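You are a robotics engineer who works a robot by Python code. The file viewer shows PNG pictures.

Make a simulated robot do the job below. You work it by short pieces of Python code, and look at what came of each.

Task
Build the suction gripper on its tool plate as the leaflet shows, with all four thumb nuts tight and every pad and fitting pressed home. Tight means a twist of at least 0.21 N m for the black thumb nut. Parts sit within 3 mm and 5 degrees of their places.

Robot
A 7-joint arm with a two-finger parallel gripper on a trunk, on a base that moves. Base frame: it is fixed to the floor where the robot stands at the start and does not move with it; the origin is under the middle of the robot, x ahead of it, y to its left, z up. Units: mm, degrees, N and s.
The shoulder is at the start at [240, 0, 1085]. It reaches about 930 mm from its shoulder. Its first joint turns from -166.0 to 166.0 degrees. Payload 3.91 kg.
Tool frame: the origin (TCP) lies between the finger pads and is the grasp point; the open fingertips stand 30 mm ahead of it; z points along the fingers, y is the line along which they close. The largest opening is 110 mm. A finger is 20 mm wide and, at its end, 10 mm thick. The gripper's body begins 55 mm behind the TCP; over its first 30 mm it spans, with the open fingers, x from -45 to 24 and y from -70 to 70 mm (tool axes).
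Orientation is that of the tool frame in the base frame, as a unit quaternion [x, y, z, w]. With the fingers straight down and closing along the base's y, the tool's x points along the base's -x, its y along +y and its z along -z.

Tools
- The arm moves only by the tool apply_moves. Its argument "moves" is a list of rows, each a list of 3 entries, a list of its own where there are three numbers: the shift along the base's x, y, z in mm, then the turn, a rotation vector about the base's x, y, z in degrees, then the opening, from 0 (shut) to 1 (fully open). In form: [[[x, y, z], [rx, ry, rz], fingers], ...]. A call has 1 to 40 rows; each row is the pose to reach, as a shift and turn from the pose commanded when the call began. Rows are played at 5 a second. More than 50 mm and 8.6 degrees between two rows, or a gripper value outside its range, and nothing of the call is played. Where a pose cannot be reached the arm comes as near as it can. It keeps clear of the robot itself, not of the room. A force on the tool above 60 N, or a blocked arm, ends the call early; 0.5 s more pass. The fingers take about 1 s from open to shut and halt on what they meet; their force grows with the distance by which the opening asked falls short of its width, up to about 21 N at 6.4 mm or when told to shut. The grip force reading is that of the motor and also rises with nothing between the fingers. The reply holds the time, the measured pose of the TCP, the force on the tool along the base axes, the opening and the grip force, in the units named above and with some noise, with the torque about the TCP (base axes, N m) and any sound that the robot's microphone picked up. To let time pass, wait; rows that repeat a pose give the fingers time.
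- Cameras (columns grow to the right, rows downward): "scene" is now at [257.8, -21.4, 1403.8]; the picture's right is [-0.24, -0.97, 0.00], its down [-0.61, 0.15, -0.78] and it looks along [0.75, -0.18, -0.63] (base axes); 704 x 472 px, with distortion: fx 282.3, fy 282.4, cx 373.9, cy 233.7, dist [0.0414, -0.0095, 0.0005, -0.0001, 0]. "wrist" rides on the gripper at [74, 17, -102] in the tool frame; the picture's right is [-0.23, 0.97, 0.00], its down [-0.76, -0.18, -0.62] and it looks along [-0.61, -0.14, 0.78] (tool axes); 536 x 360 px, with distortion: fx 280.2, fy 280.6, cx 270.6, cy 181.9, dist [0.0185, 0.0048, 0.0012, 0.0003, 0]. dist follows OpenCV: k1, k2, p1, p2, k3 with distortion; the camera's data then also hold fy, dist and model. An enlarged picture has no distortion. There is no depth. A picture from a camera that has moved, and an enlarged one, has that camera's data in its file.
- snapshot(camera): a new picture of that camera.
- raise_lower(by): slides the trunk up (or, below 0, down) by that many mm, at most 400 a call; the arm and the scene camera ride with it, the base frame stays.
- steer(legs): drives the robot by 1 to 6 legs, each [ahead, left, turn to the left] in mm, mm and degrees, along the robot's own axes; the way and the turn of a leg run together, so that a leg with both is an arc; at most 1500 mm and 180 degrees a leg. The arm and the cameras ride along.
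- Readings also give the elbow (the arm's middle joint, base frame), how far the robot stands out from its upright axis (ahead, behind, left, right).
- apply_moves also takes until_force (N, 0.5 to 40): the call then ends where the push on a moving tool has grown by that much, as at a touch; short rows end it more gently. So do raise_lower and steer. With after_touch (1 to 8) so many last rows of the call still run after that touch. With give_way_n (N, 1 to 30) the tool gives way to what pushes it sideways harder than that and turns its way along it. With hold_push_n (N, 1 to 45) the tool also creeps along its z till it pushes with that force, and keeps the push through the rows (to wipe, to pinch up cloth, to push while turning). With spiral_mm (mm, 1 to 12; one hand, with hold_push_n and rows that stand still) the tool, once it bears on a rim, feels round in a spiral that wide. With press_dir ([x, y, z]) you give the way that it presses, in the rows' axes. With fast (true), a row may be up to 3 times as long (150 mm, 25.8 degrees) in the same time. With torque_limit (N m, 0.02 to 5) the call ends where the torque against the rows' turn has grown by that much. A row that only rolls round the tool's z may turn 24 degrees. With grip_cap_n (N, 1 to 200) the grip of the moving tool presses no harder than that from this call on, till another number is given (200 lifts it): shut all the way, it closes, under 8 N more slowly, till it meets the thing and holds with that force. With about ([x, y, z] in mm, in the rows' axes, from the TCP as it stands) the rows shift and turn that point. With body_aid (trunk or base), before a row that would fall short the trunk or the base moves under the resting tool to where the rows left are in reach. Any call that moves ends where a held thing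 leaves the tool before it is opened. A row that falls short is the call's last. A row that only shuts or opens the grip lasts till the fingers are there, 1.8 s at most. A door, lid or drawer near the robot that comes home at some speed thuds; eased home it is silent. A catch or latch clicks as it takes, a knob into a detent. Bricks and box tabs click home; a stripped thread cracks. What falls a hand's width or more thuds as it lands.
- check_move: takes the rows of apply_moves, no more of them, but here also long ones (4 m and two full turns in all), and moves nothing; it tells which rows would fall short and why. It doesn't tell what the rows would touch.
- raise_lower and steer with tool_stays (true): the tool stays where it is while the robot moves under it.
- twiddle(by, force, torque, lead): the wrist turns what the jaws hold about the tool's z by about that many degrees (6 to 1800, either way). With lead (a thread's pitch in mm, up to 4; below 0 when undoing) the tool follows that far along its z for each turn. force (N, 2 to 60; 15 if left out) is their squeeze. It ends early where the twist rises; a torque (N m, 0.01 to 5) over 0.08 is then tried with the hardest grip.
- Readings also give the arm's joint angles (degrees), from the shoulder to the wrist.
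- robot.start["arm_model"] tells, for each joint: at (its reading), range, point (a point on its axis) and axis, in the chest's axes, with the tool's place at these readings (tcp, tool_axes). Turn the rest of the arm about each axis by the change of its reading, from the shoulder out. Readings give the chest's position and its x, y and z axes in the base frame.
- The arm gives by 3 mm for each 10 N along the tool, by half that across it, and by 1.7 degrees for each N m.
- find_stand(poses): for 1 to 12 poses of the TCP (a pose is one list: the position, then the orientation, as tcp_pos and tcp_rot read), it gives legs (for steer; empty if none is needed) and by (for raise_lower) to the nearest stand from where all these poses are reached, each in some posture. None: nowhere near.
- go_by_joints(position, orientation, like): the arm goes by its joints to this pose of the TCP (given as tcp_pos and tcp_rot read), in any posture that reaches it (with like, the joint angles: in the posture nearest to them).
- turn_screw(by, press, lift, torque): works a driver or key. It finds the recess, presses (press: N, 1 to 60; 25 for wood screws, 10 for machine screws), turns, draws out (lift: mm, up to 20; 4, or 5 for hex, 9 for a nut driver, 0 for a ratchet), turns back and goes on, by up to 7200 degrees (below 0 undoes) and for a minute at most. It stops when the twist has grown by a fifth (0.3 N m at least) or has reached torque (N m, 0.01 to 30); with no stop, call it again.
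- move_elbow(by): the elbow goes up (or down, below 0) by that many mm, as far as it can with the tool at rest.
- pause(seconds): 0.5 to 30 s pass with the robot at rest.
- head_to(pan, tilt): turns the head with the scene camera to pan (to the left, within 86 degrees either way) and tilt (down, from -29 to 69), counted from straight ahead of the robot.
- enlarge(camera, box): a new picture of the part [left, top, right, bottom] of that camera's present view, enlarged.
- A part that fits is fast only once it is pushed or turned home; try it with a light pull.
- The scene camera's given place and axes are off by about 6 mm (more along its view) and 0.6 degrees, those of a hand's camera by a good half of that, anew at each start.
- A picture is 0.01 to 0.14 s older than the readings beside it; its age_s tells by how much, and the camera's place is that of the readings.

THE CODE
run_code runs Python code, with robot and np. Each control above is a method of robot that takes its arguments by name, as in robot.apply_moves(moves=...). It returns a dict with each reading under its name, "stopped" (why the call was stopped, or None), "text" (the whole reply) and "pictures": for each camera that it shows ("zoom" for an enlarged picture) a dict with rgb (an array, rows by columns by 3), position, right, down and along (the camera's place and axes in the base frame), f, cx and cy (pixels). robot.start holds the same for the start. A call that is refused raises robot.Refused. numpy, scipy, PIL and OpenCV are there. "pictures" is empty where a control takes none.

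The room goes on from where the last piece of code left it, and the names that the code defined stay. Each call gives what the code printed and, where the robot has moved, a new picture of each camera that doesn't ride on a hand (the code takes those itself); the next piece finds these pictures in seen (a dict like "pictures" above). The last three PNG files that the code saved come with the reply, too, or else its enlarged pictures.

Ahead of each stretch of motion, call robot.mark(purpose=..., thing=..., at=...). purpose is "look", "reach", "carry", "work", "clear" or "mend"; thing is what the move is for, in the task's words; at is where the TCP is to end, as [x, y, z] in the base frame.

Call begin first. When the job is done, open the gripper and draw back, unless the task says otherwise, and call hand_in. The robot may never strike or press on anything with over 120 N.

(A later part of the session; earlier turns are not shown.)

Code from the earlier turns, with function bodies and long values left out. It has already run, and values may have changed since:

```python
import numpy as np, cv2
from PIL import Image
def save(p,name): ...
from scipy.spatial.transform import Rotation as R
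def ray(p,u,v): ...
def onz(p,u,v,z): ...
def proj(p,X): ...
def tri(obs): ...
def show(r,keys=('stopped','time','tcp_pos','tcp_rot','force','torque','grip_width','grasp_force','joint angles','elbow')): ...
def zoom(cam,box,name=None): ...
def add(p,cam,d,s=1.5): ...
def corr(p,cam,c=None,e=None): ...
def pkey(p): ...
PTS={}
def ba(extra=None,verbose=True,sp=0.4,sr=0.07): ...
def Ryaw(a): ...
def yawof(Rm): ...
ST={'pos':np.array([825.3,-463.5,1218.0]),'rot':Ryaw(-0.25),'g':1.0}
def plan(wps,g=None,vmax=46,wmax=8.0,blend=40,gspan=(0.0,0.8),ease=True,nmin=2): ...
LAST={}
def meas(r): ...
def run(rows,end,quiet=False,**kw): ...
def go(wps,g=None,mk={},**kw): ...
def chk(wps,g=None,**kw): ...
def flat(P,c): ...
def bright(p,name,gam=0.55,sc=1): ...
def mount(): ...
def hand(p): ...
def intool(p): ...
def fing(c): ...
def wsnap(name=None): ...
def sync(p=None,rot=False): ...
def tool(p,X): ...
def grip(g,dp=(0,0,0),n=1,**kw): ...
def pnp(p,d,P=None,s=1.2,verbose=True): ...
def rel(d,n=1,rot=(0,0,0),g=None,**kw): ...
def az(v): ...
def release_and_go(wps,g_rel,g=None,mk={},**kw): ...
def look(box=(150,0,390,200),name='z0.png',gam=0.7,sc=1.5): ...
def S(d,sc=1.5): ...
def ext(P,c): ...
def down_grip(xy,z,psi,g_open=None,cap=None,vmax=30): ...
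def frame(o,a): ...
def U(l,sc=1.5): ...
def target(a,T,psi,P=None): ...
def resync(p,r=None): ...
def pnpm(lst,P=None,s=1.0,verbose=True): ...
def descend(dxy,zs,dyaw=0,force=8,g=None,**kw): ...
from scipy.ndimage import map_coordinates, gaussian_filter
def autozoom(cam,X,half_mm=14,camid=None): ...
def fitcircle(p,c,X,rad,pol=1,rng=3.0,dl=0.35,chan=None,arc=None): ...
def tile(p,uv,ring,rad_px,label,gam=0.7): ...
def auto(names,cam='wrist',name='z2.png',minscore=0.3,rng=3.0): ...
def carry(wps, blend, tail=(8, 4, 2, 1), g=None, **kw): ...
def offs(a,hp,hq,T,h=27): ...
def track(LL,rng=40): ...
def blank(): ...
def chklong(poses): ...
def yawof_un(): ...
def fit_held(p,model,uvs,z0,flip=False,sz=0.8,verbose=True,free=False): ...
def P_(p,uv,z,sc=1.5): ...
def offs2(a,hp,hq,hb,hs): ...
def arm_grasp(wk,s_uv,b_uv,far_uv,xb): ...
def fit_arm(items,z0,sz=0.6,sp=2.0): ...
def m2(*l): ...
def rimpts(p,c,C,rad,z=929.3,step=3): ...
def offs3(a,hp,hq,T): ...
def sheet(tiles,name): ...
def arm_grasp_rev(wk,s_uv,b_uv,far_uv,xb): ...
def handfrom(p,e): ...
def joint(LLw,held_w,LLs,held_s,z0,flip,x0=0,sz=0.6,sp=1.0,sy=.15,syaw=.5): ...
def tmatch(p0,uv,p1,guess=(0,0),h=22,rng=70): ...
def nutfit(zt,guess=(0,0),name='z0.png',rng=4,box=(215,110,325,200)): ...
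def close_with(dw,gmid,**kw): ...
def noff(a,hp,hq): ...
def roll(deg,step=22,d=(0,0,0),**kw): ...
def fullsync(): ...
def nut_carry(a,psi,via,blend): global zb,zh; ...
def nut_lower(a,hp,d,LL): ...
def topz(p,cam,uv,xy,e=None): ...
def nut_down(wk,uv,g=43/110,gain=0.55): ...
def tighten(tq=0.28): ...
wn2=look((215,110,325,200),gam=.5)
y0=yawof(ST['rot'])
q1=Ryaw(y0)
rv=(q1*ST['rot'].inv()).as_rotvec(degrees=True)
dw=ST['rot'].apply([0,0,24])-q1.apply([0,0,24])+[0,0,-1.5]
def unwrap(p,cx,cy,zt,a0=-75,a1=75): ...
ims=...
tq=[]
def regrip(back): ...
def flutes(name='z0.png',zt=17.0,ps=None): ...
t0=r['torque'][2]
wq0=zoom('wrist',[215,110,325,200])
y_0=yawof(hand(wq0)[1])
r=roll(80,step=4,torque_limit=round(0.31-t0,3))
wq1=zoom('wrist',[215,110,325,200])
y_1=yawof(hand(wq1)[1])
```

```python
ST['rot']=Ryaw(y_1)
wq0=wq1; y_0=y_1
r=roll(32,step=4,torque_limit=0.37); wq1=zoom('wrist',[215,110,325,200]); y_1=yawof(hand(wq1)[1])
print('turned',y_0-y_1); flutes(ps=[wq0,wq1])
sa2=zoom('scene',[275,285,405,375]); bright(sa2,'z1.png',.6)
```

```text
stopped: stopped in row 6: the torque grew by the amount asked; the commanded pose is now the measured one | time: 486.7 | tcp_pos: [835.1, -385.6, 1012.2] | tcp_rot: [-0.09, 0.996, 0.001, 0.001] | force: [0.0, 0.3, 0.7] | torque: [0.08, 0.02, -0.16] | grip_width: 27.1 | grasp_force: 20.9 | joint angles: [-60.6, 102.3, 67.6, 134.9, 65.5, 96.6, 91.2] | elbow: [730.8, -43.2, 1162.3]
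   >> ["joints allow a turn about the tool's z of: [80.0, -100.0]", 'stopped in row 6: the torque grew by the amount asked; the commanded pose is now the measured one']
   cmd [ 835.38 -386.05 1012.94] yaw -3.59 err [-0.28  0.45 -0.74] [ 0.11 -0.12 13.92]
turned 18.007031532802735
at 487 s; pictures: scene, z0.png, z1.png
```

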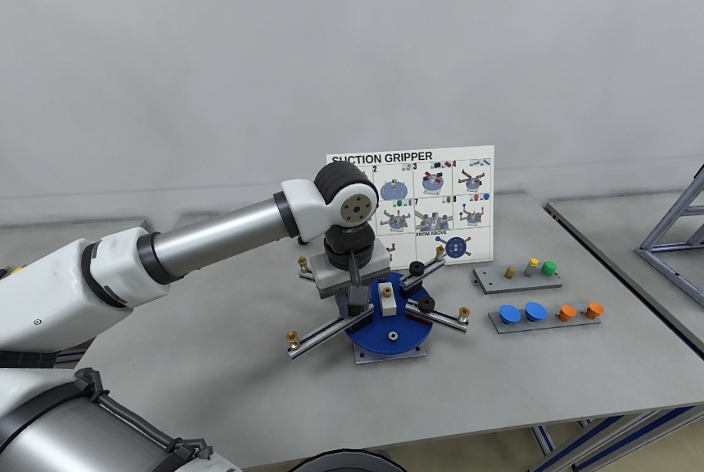

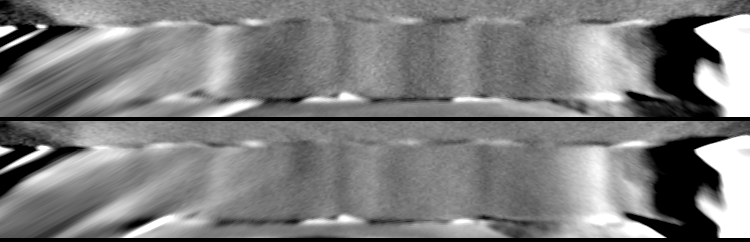

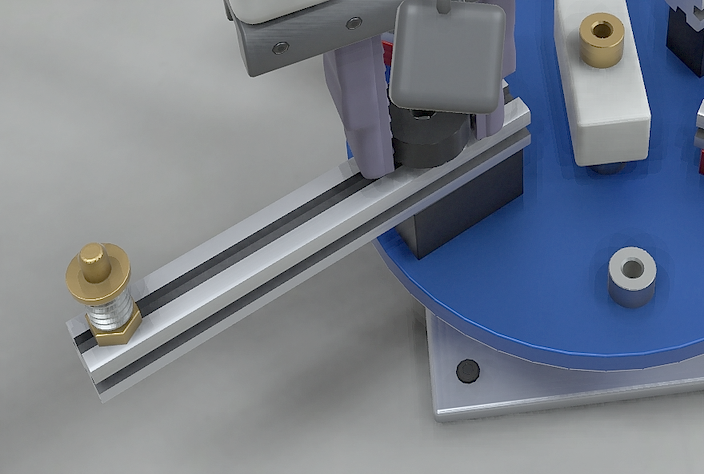

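```python
ST['rot']=Ryaw(y_1); ST['psi']=y_1
p0=ST['pos'].copy(); n_=PTS['nutC']; psi=15
wps=[(p0+[0,0,62],y_1),((1020,-235,1072),psi),((n_[0]-20,n_[1]+18,1000),psi),((n_[0],n_[1],965),psi),((n_[0],n_[1],932),psi)]
_=chklong(wps+[((n_[0],n_[1],885),psi),((n_[0],n_[1],980),psi),((1050,-230,1072),50),((910,-395,1072),135),((910,-395,1000),135),((910,-395,1000),-25)])
if 'every row' in _['text']:
    robot.mark(purpose='clear',thing='third black thumb nut',at=(p0+[0,0,50]).tolist())
    r=grip(48/110)
    robot.mark(purpose='reach',thing='fourth black thumb nut',at=[n_[0],n_[1],886])
    r=go(wps,blend=[22,60,30,12])
    wk=look((190,30,350,170),gam=.55)
    sk=zoom('scene',[255,130,395,270]); bright(sk,'z1.png',.8)
```

```text
every row is in reach
stopped: None | time: 487.4 | tcp_pos: [835.1, -385.5, 1012.1] | tcp_rot: [-0.095, 0.995, 0.001, 0.001] | force: [0.3, -0.5, -0.2] | torque: [0.03, -0.04, -0.01] | grip_width: 48.2 | grasp_force: 0.0 | joint angles: [-60.6, 102.4, 67.7, 134.9, 65.4, 96.5, 90.8] | elbow: [731.7, -43.1, 1164.1]
   >> ['mean force: [-0.08, 0.0, 0.11]', "joints allow a turn about the tool's z of: [80.0, -100.0]"]
   cmd [ 835.38 -386.05 1012.94] yaw 10.40 err [-0.28  0.55 -0.84] [ 0.12 -0.1   0.51]
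stopped: None | time: 490.6 | tcp_pos: [1191.9, -295.5, 932.4] | tcp_rot: [-0.136, 0.991, -0.001, 0.0] | force: [-0.9, -0.6, 0.4] | torque: [0.02, 0.03, 0.03] | grip_width: 48.2 | grasp_force: 0.1 | joint angles: [-32.4, 96.6, 90.5, 57.9, 84.1, 93.2, 138.7] | elbow: [851.5, -170.2, 1114.3]
   >> ["joints allow a turn about the tool's z of: [30.0, -310.0]"]
   cmd [1191.55 -297.89  932.  ] yaw 15.00 err [0.35 2.39 0.4 ] [-0.11 -0.01  0.63]
cam-hand [1190.7  -294.4   930.87] yaw 15.50
at 491 s; pictures: scene, z0.png, z1.png
```

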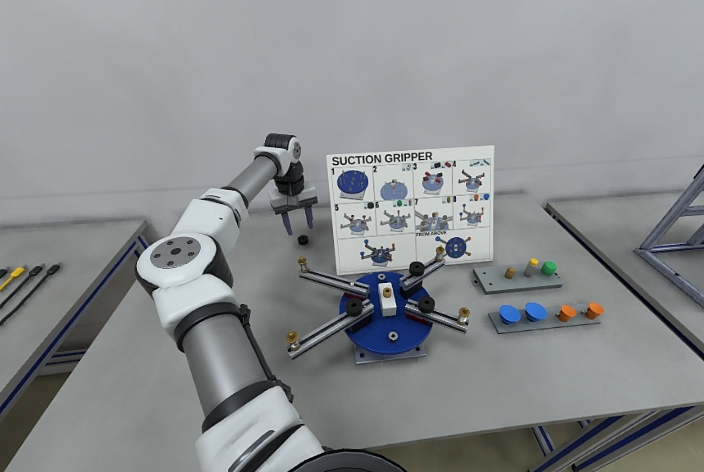

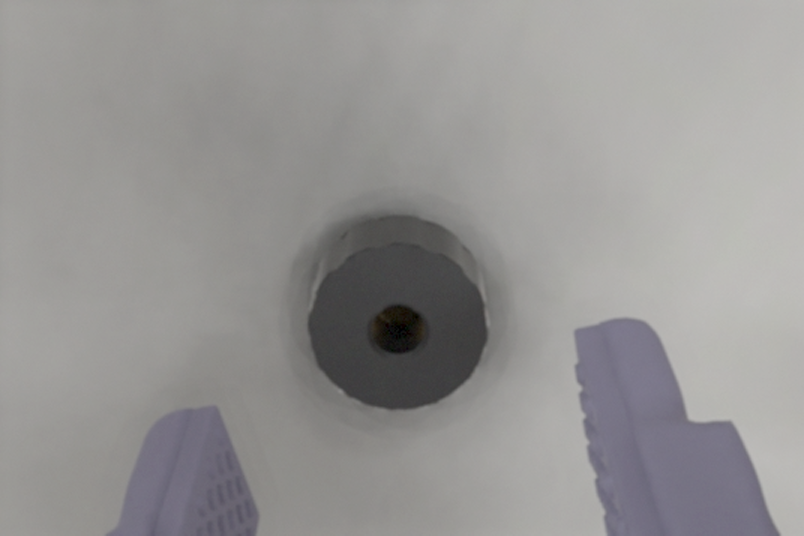

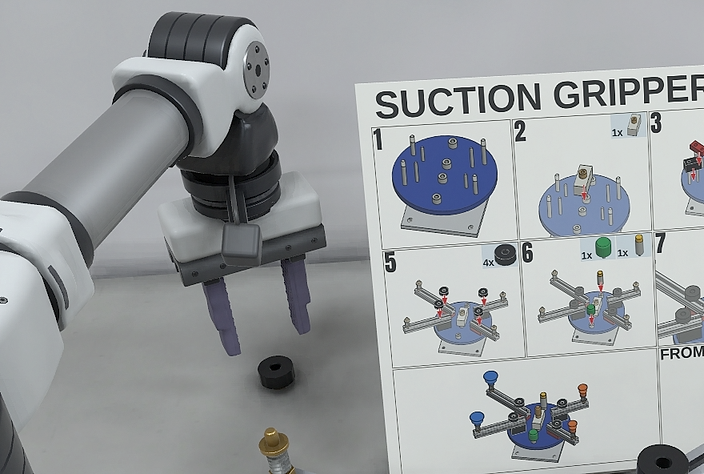

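```python
wn1=nut_down(wk,(398,330))
```

```text
[-0.52 -1.78 63.03] [1192.16 -296.53  868.6 ]
stopped: None | time: 491.9 | tcp_pos: [1193.5, -297.5, 886.5] | tcp_rot: [-0.136, 0.991, 0.0, 0.0] | force: [0.6, 0.1, 0.8] | torque: [-0.03, -0.02, -0.01] | grip_width: 43.0 | grasp_force: 0.1 | joint angles: [-32.1, 93.1, 92.5, 58.2, 86.0, 89.6, 138.3] | elbow: [853.1, -171.5, 1090.4]
   >> ["joints allow a turn about the tool's z of: [30.0, -310.0]"]
   cmd [1192.16 -296.53  885.8 ] yaw 15.00 err [ 1.34 -0.97  0.7 ] [0.   0.   0.63]
[1193.89 -297.05  885.3 ]
cam-hand [1194.27 -296.61  883.76] yaw 15.57
at 492 s; pictures: scene, z0.png
```

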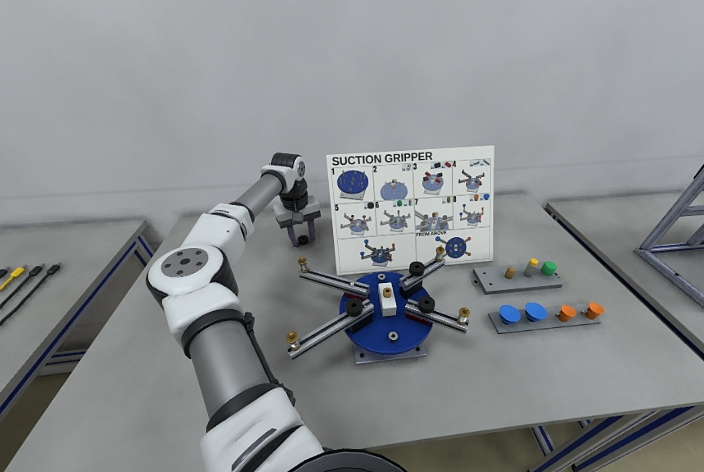

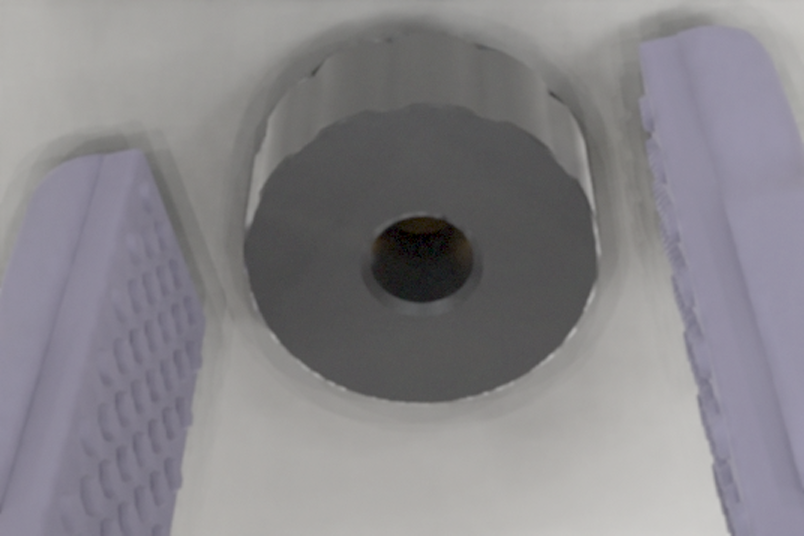

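```python
zt=16.5; X=P_(wn1,(422,263.5),zt); print(X)
dw=ST['rot'].apply([X[0]*0.8,X[1]*0.8,0]); dw[2]=0.3
r=close_with(dw,38/110)
zc_=ST['pos'][2]; resync(wsnap()); print(zc_,ST['pos'])
wn1=look((215,110,325,200),gam=.5)
```

```text
[ 0.8   1.33 16.5 ]
stopped: None | time: 492.7 | tcp_pos: [1191.8, -296.9, 885.6] | tcp_rot: [-0.136, 0.991, 0.0, 0.0] | force: [0.2, 0.1, -0.1] | torque: [0.0, 0.0, 0.01] | grip_width: 29.3 | grasp_force: 20.5 | joint angles: [-32.4, 93.2, 92.5, 58.7, 86.0, 89.6, 138.1] | elbow: [853.0, -170.0, 1091.2]
   >> ["joints allow a turn about the tool's z of: [30.0, -310.0]"]
   cmd [1193.   -296.19  885.6 ] yaw 15.00 err [-1.2  -0.71  0.  ] [0.   0.   0.63]
885.5962882095318 [1192.   -297.11  885.45]
cam-hand [1192.2  -297.32  885.3 ] yaw 15.66
at 493 s; pictures: scene, z0.png
```

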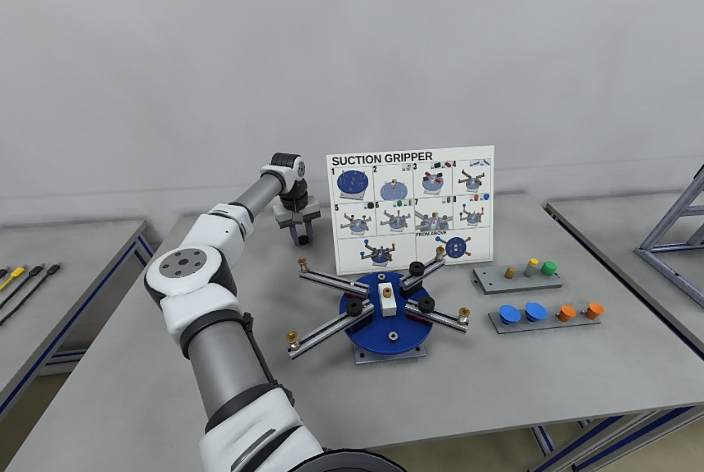

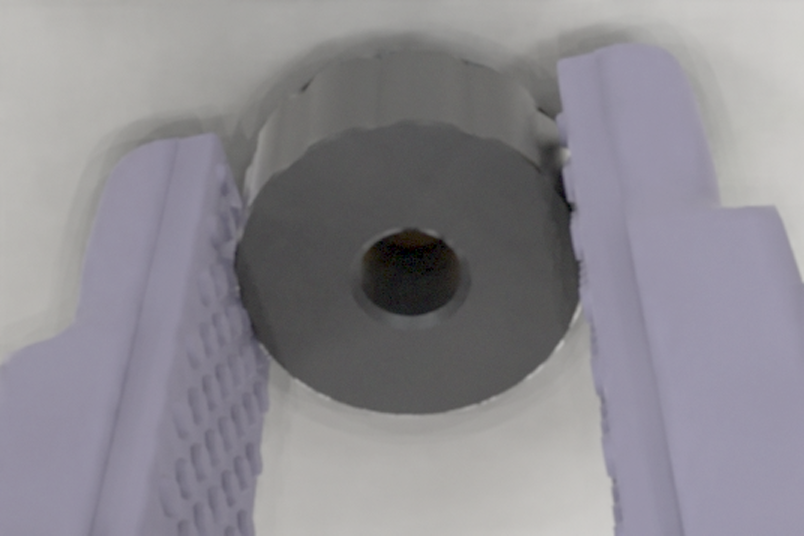

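```python
XN=P_(wn1,(410.5,278),16.8); print(XN)
p0=ST['pos'].copy()
r=nut_carry('FL',135,[(p0+[-3,3,60],15),((1030,-240,1072),45)],[25,60])
wa=look((60,0,480,260))
wn2=look((215,110,325,200),'z1.png',gam=.5)
LL=auto(['Sn','Sf'],minscore=.6)
```

```text
[-0.6   0.01 16.8 ]
stopped: None | time: 497.6 | tcp_pos: [910.6, -393.6, 1013.4] | tcp_rot: [0.926, -0.378, -0.001, 0.0] | force: [-0.6, -0.4, 0.3] | torque: [0.01, 0.01, 0.02] | grip_width: 29.3 | grasp_force: 20.6 | joint angles: [-55.9, 108.4, 75.9, 121.9, 67.0, 91.7, -24.4] | elbow: [750.2, -73.4, 1192.7]
   >> ["joints allow a turn about the tool's z of: [200.0, -150.0]"]
   cmd [ 910.07 -395.07 1012.7 ] yaw 135.00 err [0.53 1.47 0.7 ] [0.04 0.11 0.59]
cam-hand [ 910.79 -395.21 1013.1 ] yaw 135.56
cam-hand [ 910.79 -395.21 1013.1 ] yaw 135.56
at 498 s; pictures: scene, z0.png, z1.png, z2.png
```

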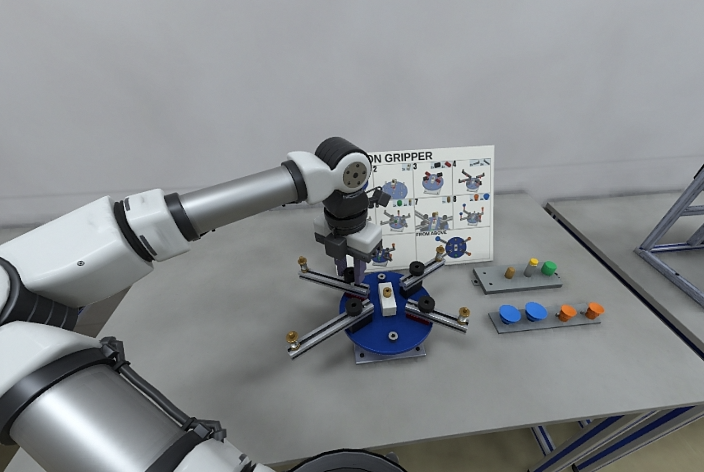

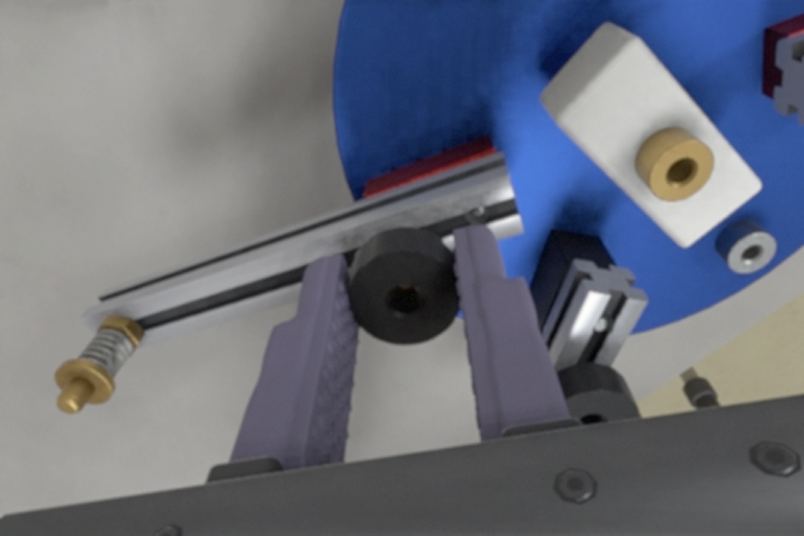

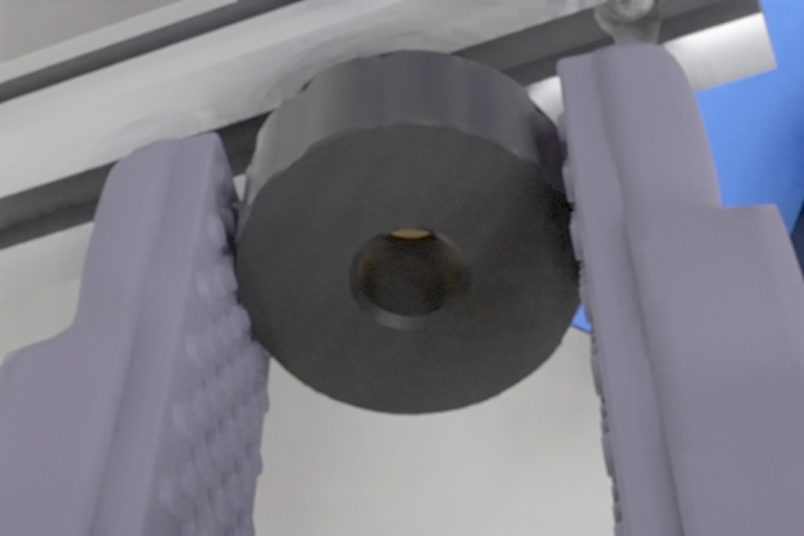

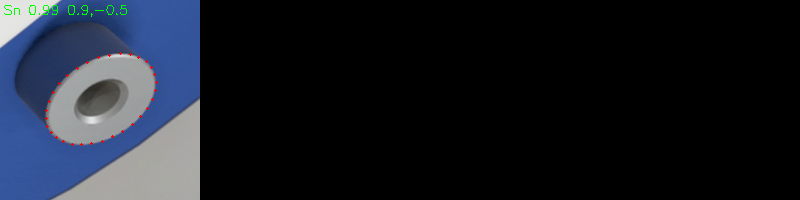

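```python
wa1=look((360,55,460,125),'z0.png',.9)
wa2=look((290,95,390,185),'z1.png',.7)
```

```text
cam-hand [ 910.79 -395.21 1013.1 ] yaw 135.56
cam-hand [ 910.79 -395.21 1013.1 ] yaw 135.56
at 498 s; pictures: z0.png, z1.png
```

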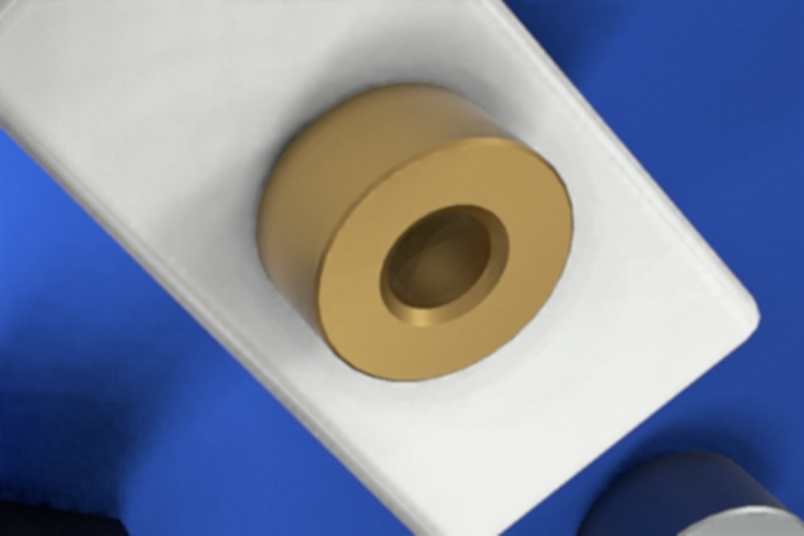

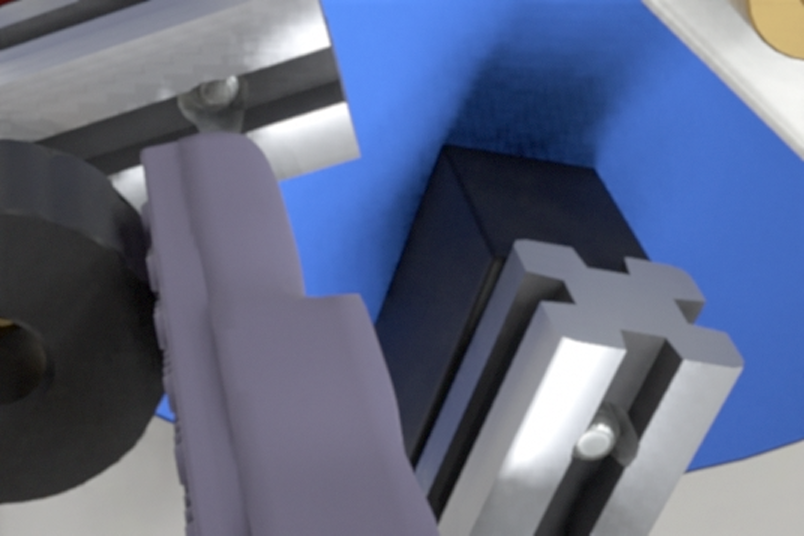

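```python
LL=LL+[(wa1,S(dict(Wp=(444.5,264.5)))),(wa2,S(dict(pFL=(217,92),pNL=(595,443))))]
hp,hq,ee=pnpm(LL,s=1.5); d=noff('FL',hp,hq)
r,hp,d=nut_lower('FL',hp,d,LL)
wn2=look((215,110,325,200),gam=.5)
```

```text
pnp e [-0.26  0.62  0.57 -0.02  0.02  0.01] hand [ 910.48 -394.63 1013.67] yaw 135.56 res [ 1.  -0.5 -0.7  1.6 -0.3 -1.8  0.1  0.2]
stud off [-0.37 -0.42 -5.47]
stopped: stopped in row 6: the force on the tool changed by as much as was asked; the commanded pose now lies on the row's line, as far along as the tool got | time: 499.3 | tcp_pos: [910.9, -394.5, 1004.7] | tcp_rot: [0.926, -0.378, -0.002, -0.001] | force: [-0.6, 1.4, -0.7] | torque: [0.07, 0.0, 0.03] | grip_width: 29.3 | grasp_force: 21.1 | joint angles: [-55.7, 107.9, 77.0, 122.5, 68.0, 91.0, -24.8] | elbow: [752.5, -71.4, 1191.9]
   >> ["joints allow a turn about the tool's z of: [200.0, -150.0]", "stopped in row 6: the force on the tool changed by as much as was asked; the commanded pose now lies on the row's line, as far along as the tool got"]
   cmd [ 910.18 -394.96 1000.3 ] yaw 135.00 err [0.72 0.46 4.4 ] [0.19 0.17 0.59]
Sn 1.00 [-1.4  0.6]; Wp 0.99 [-1.5  0.3]; pFL 0.77 [4.  1.6]; pNL 0.99 [-1.5  0.4]; 
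pnp e [-0.04  0.17 -1.69  0.    0.01  0.15] hand [ 908.75 -394.88 1002.79] yaw 135.63 res [ 2.2 -1.3 -2.  -4.8 45.1 14.5 -5.4  1.1]
stud off [ 1.34 -0.22  5.41]
cam-hand [ 908.99 -394.95 1004.46] yaw 135.49
at 499 s; pictures: scene, z0.png
```

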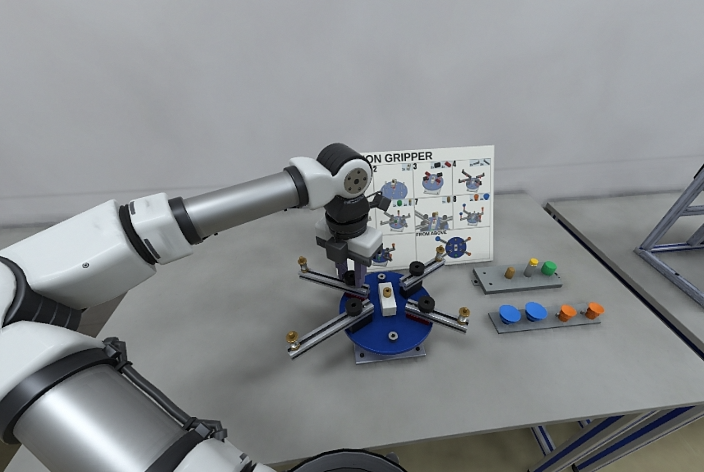

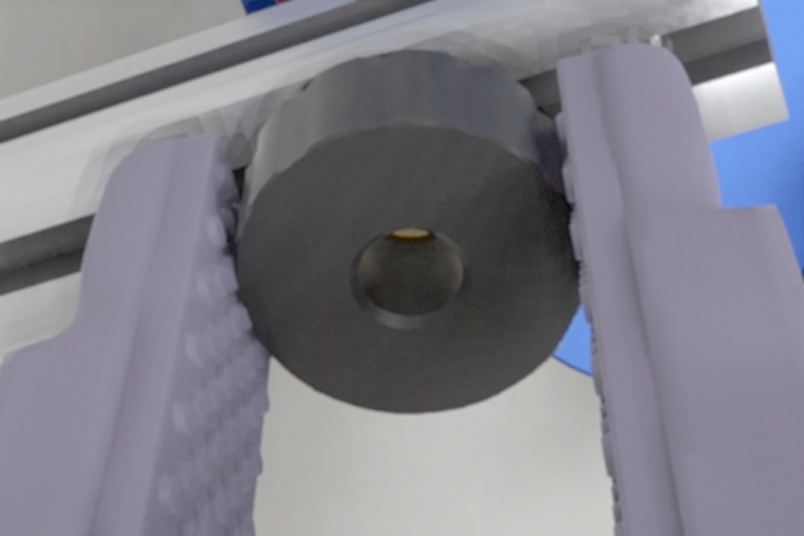

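```python
ST['pos']=np.array([910.1,-394.7,1004.6])
robot.mark(purpose='work',thing='fourth black thumb nut',at=[910,-394.7,999])
ab=ST['rot'].apply([-0.6,0,0]); ab[2]=0
r=roll(150,hold_push_n=4,torque_limit=0.15,about=ab.tolist())
if r['stopped'] is None and np.linalg.norm(r['force'][:2])<7 and r['tcp_pos'][2]<1005.5:
    r=robot.twiddle(by=1150,force=15,torque=0.28,lead=1.25); LAST['r']=r
    print({k:r.get(k) for k in('stopped','time','tcp_pos','tcp_rot','fingers rolled','strokes','elbow','joint angles','grip_width')},[l for l in r['text'].split('\n') if 'heard' in l])
fullsync()
wn2=look((215,110,325,200),gam=.5)
sa2=zoom('scene',[315,255,395,315]); bright(sa2,'z1.png',.6)
```

```text
stopped: None | time: 501.4 | tcp_pos: [909.6, -393.5, 1003.6] | tcp_rot: [0.125, 0.992, 0.0, 0.002] | force: [0.4, 3.7, 2.4] | torque: [0.01, 0.0, 0.0] | grip_width: 29.3 | grasp_force: 20.6 | joint angles: [-50.6, 91.3, 68.2, 122.8, 76.9, 107.4, 119.8] | elbow: [786.5, -71.3, 1093.6]
   >> ["joints allow a turn about the tool's z of: [50.0, -300.0]"]
   cmd [ 910.1 -394.7 1004.6] yaw -15.00 err [-0.5  1.2 -1. ] [-0.03 -0.23  0.64]
{'stopped': None, 'time': 559.5, 'tcp_pos': [910.1, -393.4, 1000.9], 'tcp_rot': [0.377, 0.926, -0.005, 0.003], 'fingers rolled': 930.0, 'strokes': 6, 'elbow': [782.7, -73.8, 1087.6], 'joint angles': [-51.1, 90.6, 68.5, 123.0, 77.3, 106.8, 150.1], 'grip_width': 45.2} []
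sync [ 910.01 -393.5  1000.01] -44.277255881615645 [-0.65 -0.12  0.  ]
cam-hand [ 909.93 -393.61  999.12] yaw -44.25
at 560 s; pictures: scene, z0.png, z1.png
```

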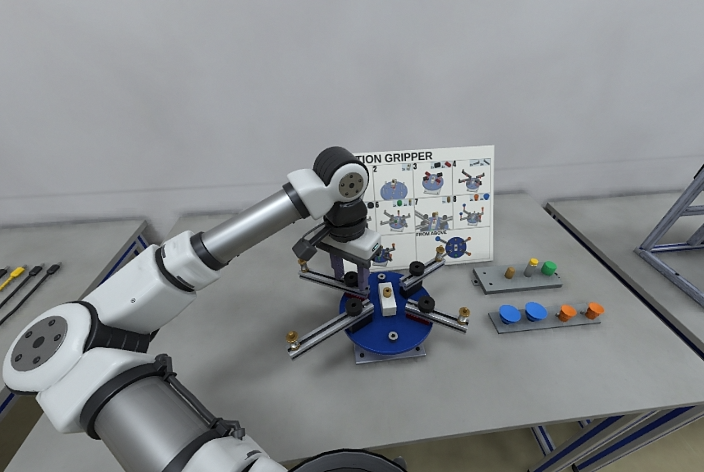

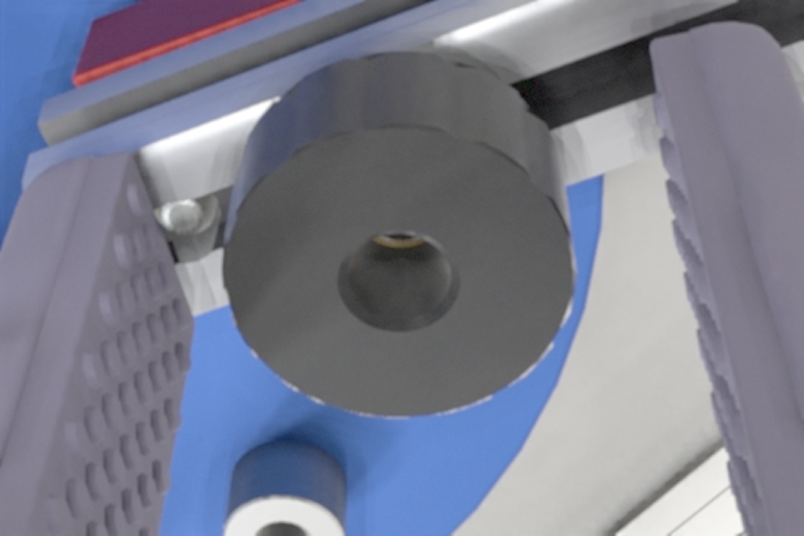

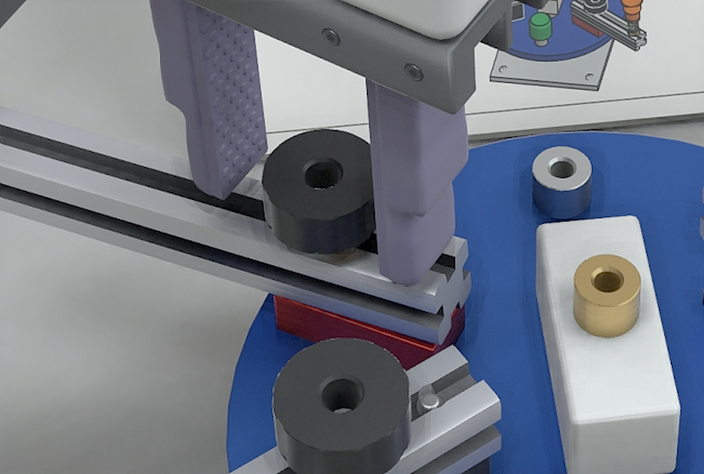

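```python
nt=topz(sa2,'s',(323,173),PTS['stFL']); wp=topz(sa2,'s',(607,279),PTS['Wp']); ntz=nt[2]-(wp[2]-PTS['Wp'][2]); print('nut top',ntz)
zt=ST['pos'][2]-ntz; X=P_(wn2,(399,281),zt); print(X)
def back_and_grip(back,Xtool,zt_new=17.0,g=38/110):
    """turn the open hand back (ccw) by 'back', ending level and centred on the nut whose top is at Xtool; then shut"""
    top=ST['pos']+ST['rot'].apply(Xtool); y0=yawof(ST['rot']); lev=(Ryaw(y0)*ST['rot'].inv())
    d=top+[0,0,zt_new]-ST['pos']
    r=run([[d.tolist(),lev.as_rotvec(degrees=True).tolist(),g]],(ST['pos']+d,Ryaw(y0),g),quiet=True)
    n=int(np.ceil(back/22.5))
    rows=[[[0,0,0],[0,0,back*(i+1)/n],g] for i in range(n)]+[[[0,0,0],[0,0,back],0.0]]
    return run(rows,(ST['pos'],Ryaw(y0+back),0.0),grip_cap_n=200)
def stroke(deg,step,limit,lead=1.25):
    n=int(np.ceil(deg/step)); y0=yawof(hand(wsnap())[1])
    rows=[[[0,0,-lead*deg*(i+1)/n/360],[0,0,-deg*(i+1)/n],ST['g']] for i in range(n)]
    p_=ST['pos'].copy(); q_=ST['rot']
    r=run(rows,(p_+rows[-1][0],R.from_euler('z',-deg,degrees=True)*q_,ST['g']),torque_limit=round(limit,3))
    y1=yawof(hand(wsnap())[1]); t=(y0-y1)%360; print('turned %.1f'%t)
    if r['stopped']: ST['rot']=Ryaw(y1); ST['pos']=p_+[0,0,-lead*t/360]
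    return r
r=back_and_grip(240,X)
wq0=look((215,110,325,200),gam=.5)
```

```text
nut top 983.4707117625652
[-0.5  -0.96 16.54]
stopped: None | time: 563.7 | tcp_pos: [909.9, -395.1, 1001.5] | tcp_rot: [0.99, 0.138, -0.002, 0.002] | force: [-0.8, 0.8, 0.6] | torque: [0.04, 0.03, 0.02] | grip_width: 27.8 | grasp_force: 21.2 | joint angles: [-56.2, 109.3, 77.9, 122.7, 67.2, 89.2, -84.5] | elbow: [747.2, -71.1, 1198.1]
   >> ["joints allow a turn about the tool's z of: [260.0, -90.0]"]
   cmd [ 909.74 -394.73 1000.48] yaw -164.28 err [ 0.16 -0.37  1.02] [-0.26  0.2   0.15]
cam-hand [ 910.   -394.92 1000.88] yaw -164.05
at 564 s; pictures: scene, z0.png
```

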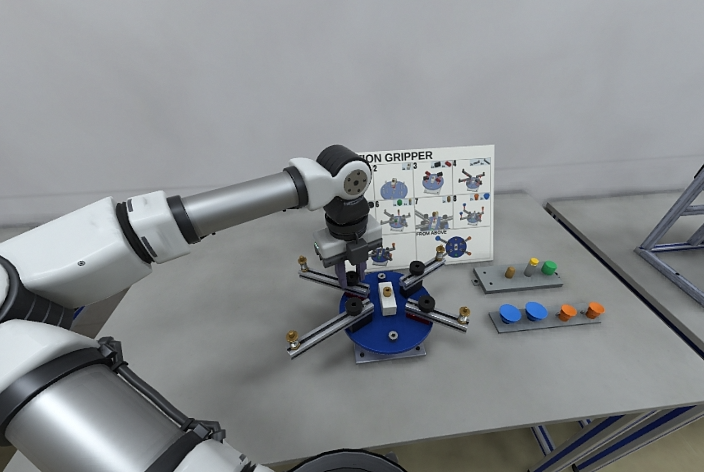

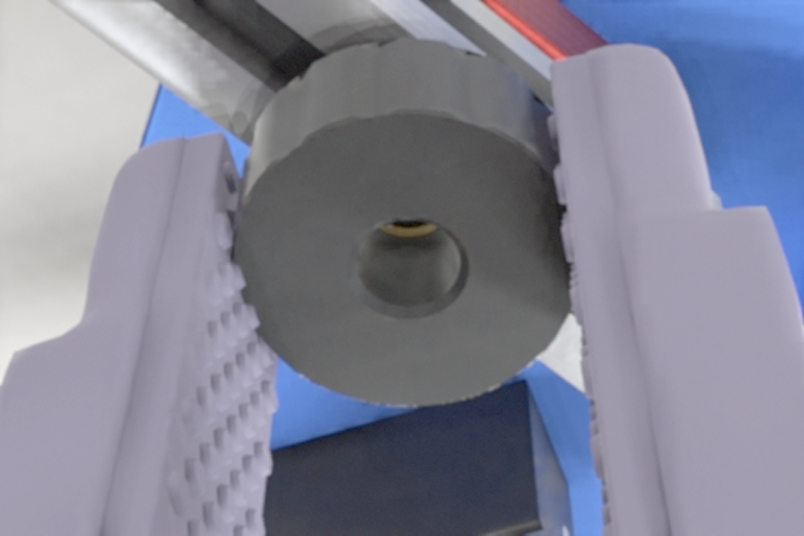

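```python
r=stroke(230,12,0.29)
wq1=look((215,110,325,200),gam=.5)
```

```text
stopped: None | time: 568.1 | tcp_pos: [910.0, -394.4, 1000.6] | tcp_rot: [0.295, 0.955, -0.001, 0.001] | force: [1.5, 2.8, -0.1] | torque: [0.01, -0.01, 0.03] | grip_width: 27.3 | grasp_force: 20.5 | joint angles: [-53.1, 97.7, 72.3, 123.0, 73.9, 100.2, 141.6] | elbow: [773.1, -67.2, 1132.4]
   >> ["joints allow a turn about the tool's z of: [30.0, -320.0]"]
   cmd [ 909.74 -394.73  999.68] yaw -34.28 err [0.26 0.33 0.92] [-0.14 -0.08 -0.05]
turned 230.2
cam-hand [ 910.71 -395.27  999.4 ] yaw -34.28
at 568 s; pictures: scene, z0.png
```

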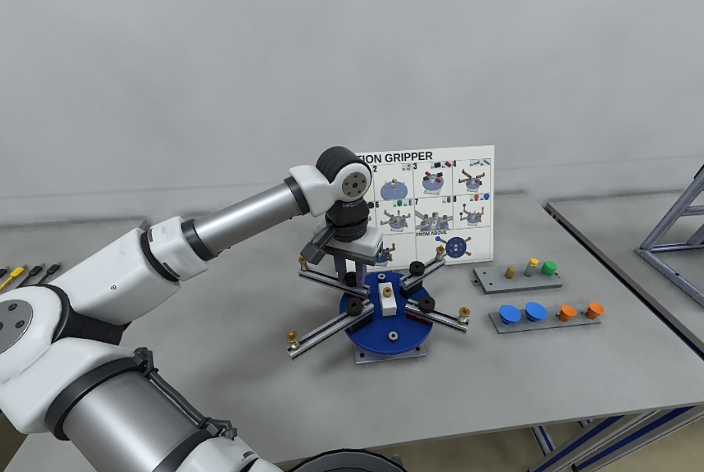

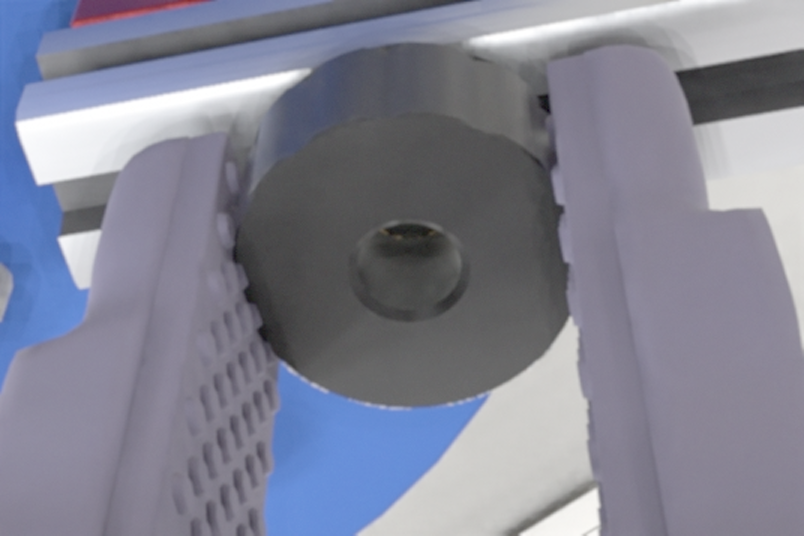

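```python
r=regrip(230); t0=r['torque'][2]; wq0=zoom('wrist',[215,110,325,200])
r=stroke(230,8,0.31-0.5*t0)
wq1=look((215,110,325,200),'z1.png',gam=.5); flutes(ps=[wq0,wq1])
```

```text
stopped: None | time: 571.9 | tcp_pos: [909.9, -394.4, 1000.4] | tcp_rot: [0.991, 0.137, -0.002, 0.002] | force: [0.2, 1.3, 0.4] | torque: [0.05, 0.05, 0.01] | grip_width: 27.3 | grasp_force: 21.1 | joint angles: [-56.3, 109.5, 78.5, 122.8, 67.1, 88.5, -84.1] | elbow: [746.2, -66.5, 1202.3]
   >> ["joints allow a turn about the tool's z of: [260.0, -90.0]"]
   cmd [ 909.74 -394.73  999.68] yaw -164.28 err [0.16 0.33 0.72] [-0.26  0.2   0.02]
stopped: stopped in row 27: the torque grew by the amount asked; the commanded pose is now the measured one | time: 580.7 | tcp_pos: [910.2, -394.8, 999.7] | tcp_rot: [0.093, 0.996, 0.002, 0.002] | force: [1.5, 1.0, -0.3] | torque: [0.02, 0.0, -0.11] | grip_width: 27.0 | grasp_force: 21.7 | joint angles: [-54.1, 101.1, 74.1, 123.1, 72.3, 96.9, 118.9] | elbow: [762.9, -67.2, 1149.8]
   >> ["joints allow a turn about the tool's z of: [50.0, -300.0]", 'stopped in row 27: the torque grew by the amount asked; the commanded pose is now the measured one']
   cmd [ 909.74 -394.73  998.89] yaw -34.28 err [ 0.46 -0.07  0.81] [ 0.15 -0.29 23.61]
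turned 206.3
cam-hand [ 909.43 -393.67  999.26] yaw -10.67
at 581 s; pictures: scene, z1.png, z0.png
```

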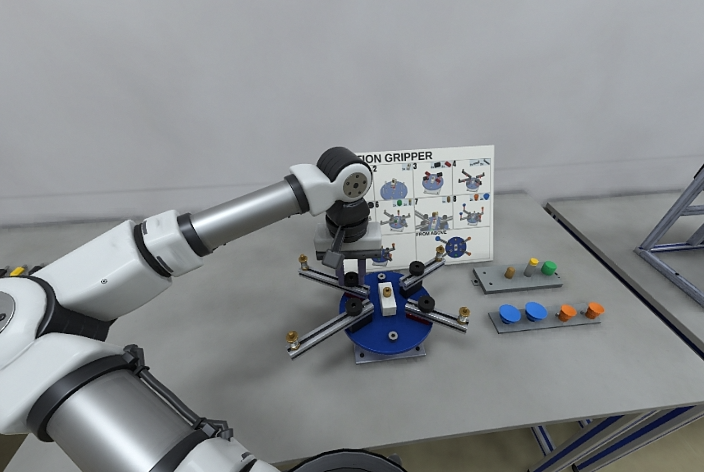

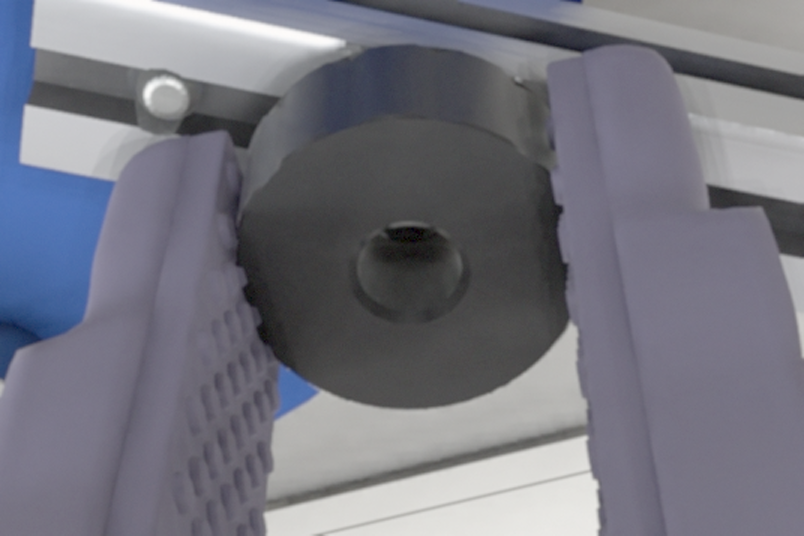

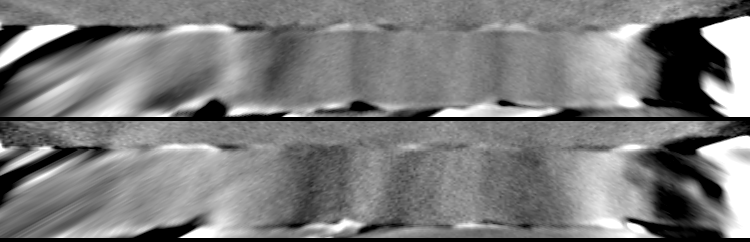

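```python
p0=ST['pos'].copy(); y0=yawof(ST['rot']); s_=PTS['stNR']
robot.mark(purpose='clear',thing='fourth black thumb nut',at=(p0+[0,0,40]).tolist())
r=grip(46/110)
robot.mark(purpose='reach',thing='second black thumb nut',at=[s_[0],s_[1],1000])
r=carry([(p0+[0,0,42],y0),((s_[0],s_[1],1042),25),((s_[0],s_[1],1000.3),25)],blend=[15,15],tail=(6,3,1.5))
fullsync(); ST['g']=46/110
wn2=look((215,110,325,200),gam=.5)
```

```text
stopped: None | time: 581.4 | tcp_pos: [910.2, -394.8, 999.7] | tcp_rot: [0.089, 0.996, 0.001, 0.003] | force: [0.6, -0.1, -0.3] | torque: [0.03, 0.0, 0.0] | grip_width: 45.9 | grasp_force: 0.1 | joint angles: [-54.1, 101.1, 74.1, 123.1, 72.3, 96.9, 118.4] | elbow: [765.4, -65.0, 1151.4]
   >> ['mean force: [0.15, 0.37, 0.08]', "joints allow a turn about the tool's z of: [50.0, -300.0]"]
   cmd [ 909.74 -394.73  998.97] yaw -10.67 err [ 0.46 -0.07  0.73] [ 0.08 -0.35  0.46]
stopped: None | time: 584.1 | tcp_pos: [820.4, -514.8, 1000.0] | tcp_rot: [-0.219, 0.976, 0.003, 0.003] | force: [-0.4, 0.2, 1.3] | torque: [0.0, -0.03, 0.03] | grip_width: 45.9 | grasp_force: 0.0 | joint angles: [-36.8, 108.0, 74.5, 130.0, 66.6, 90.2, 59.0] | elbow: [825.4, -154.4, 1193.2]
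   >> ["joints allow a turn about the tool's z of: [120.0, -230.0]"]
   cmd [ 820.49 -514.88 1000.3 ] yaw 25.00 err [-0.09  0.08 -0.3 ] [ 0.41 -0.26  0.29]
sync [ 820.6  -514.92  999.3 ] 25.281432075127864 [ 0.44 -0.27 -0.  ]
cam-hand [ 820.8  -515.03  998.59] yaw 25.27
at 584 s; pictures: scene, z0.png
```

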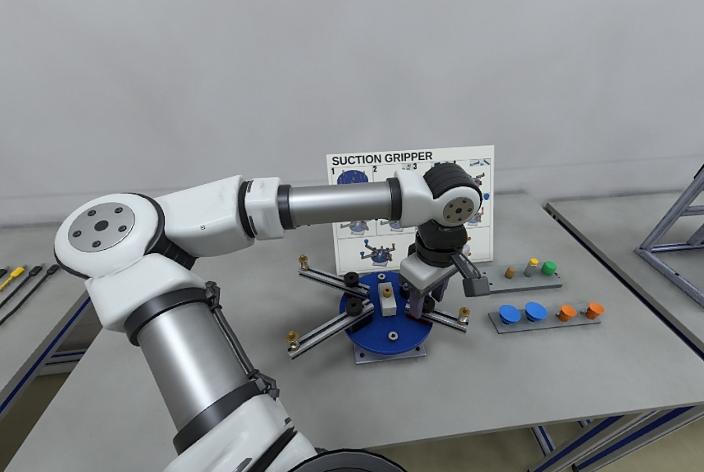

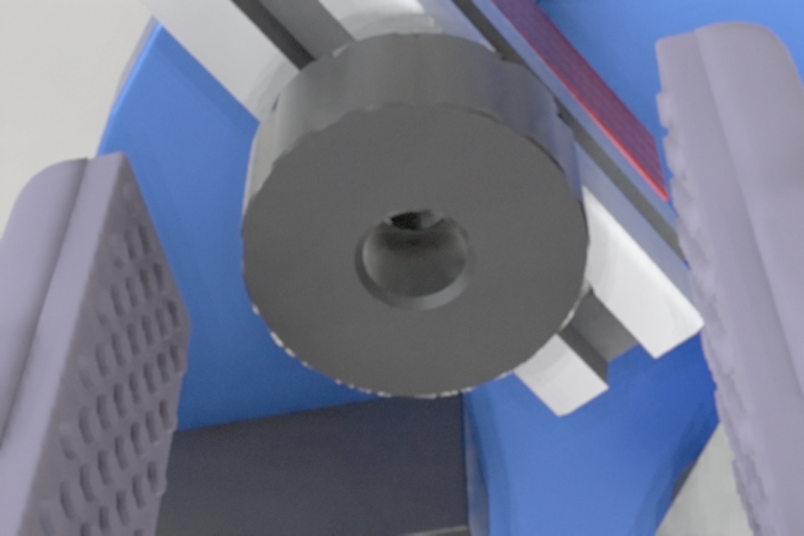

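```python
def centre_close(X,zt_new=None,gmid=38/110):
    top=ST['pos']+ST['rot'].apply(X); y0=yawof(ST['rot']); rv=(Ryaw(y0)*ST['rot'].inv()).as_rotvec(degrees=True).tolist()
    d=top+[0,0,X[2] if zt_new is None else zt_new]-ST['pos']; d[:2]*=0.8
    return run([[d.tolist(),rv,gmid],[d.tolist(),rv,0.0]],(ST['pos']+d,Ryaw(y0),0.0),grip_cap_n=200)
X=P_(wn2,(415,259),17.3); print(X)
robot.mark(purpose='work',thing='second black thumb nut',at=[s_[0],s_[1],1000])
r=centre_close(X); t0=r['torque'][2]; wq0=zoom('wrist',[215,110,325,200])
r=stroke(88,4,0.31-0.6*t0)
wq1=look((215,110,325,200),'z1.png',gam=.5); flutes(ps=[wq0,wq1])
```

```text
[ 0.86  0.74 17.3 ]
stopped: None | time: 585.1 | tcp_pos: [821.1, -515.0, 1001.1] | tcp_rot: [-0.217, 0.976, 0.0, -0.001] | force: [-1.5, 2.5, 0.8] | torque: [0.09, 0.01, -0.02] | grip_width: 29.4 | grasp_force: 21.3 | joint angles: [-37.2, 107.7, 74.4, 130.1, 66.6, 90.0, 59.2] | elbow: [821.0, -153.4, 1192.7]
   >> ["joints allow a turn about the tool's z of: [120.0, -240.0]"]
   cmd [ 819.79 -514.57  999.29] yaw 25.28 err [ 1.31 -0.43  1.81] [-0.03  0.11 -0.21]
stopped: stopped in row 8: the torque grew by the amount asked; the commanded pose is now the measured one | time: 587.7 | tcp_pos: [821.2, -515.0, 1001.2] | tcp_rot: [0.027, 1.0, -0.002, 0.001] | force: [0.6, 0.1, -0.1] | torque: [-0.04, 0.03, -0.14] | grip_width: 27.0 | grasp_force: 21.1 | joint angles: [-35.9, 103.1, 72.4, 130.2, 68.7, 94.3, 85.7] | elbow: [833.1, -152.5, 1164.2]
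   >> ["joints allow a turn about the tool's z of: [90.0, -260.0]", 'stopped in row 8: the torque grew by the amount asked; the commanded pose is now the measured one']
   cmd [ 819.79 -514.57  998.99] yaw -62.72 err [ 1.41 -0.43  2.21] [-0.27  0.02 59.63]
turned 28.3
cam-hand [ 820.44 -515.23  999.13] yaw -3.00
at 588 s; pictures: scene, z1.png, z0.png
```

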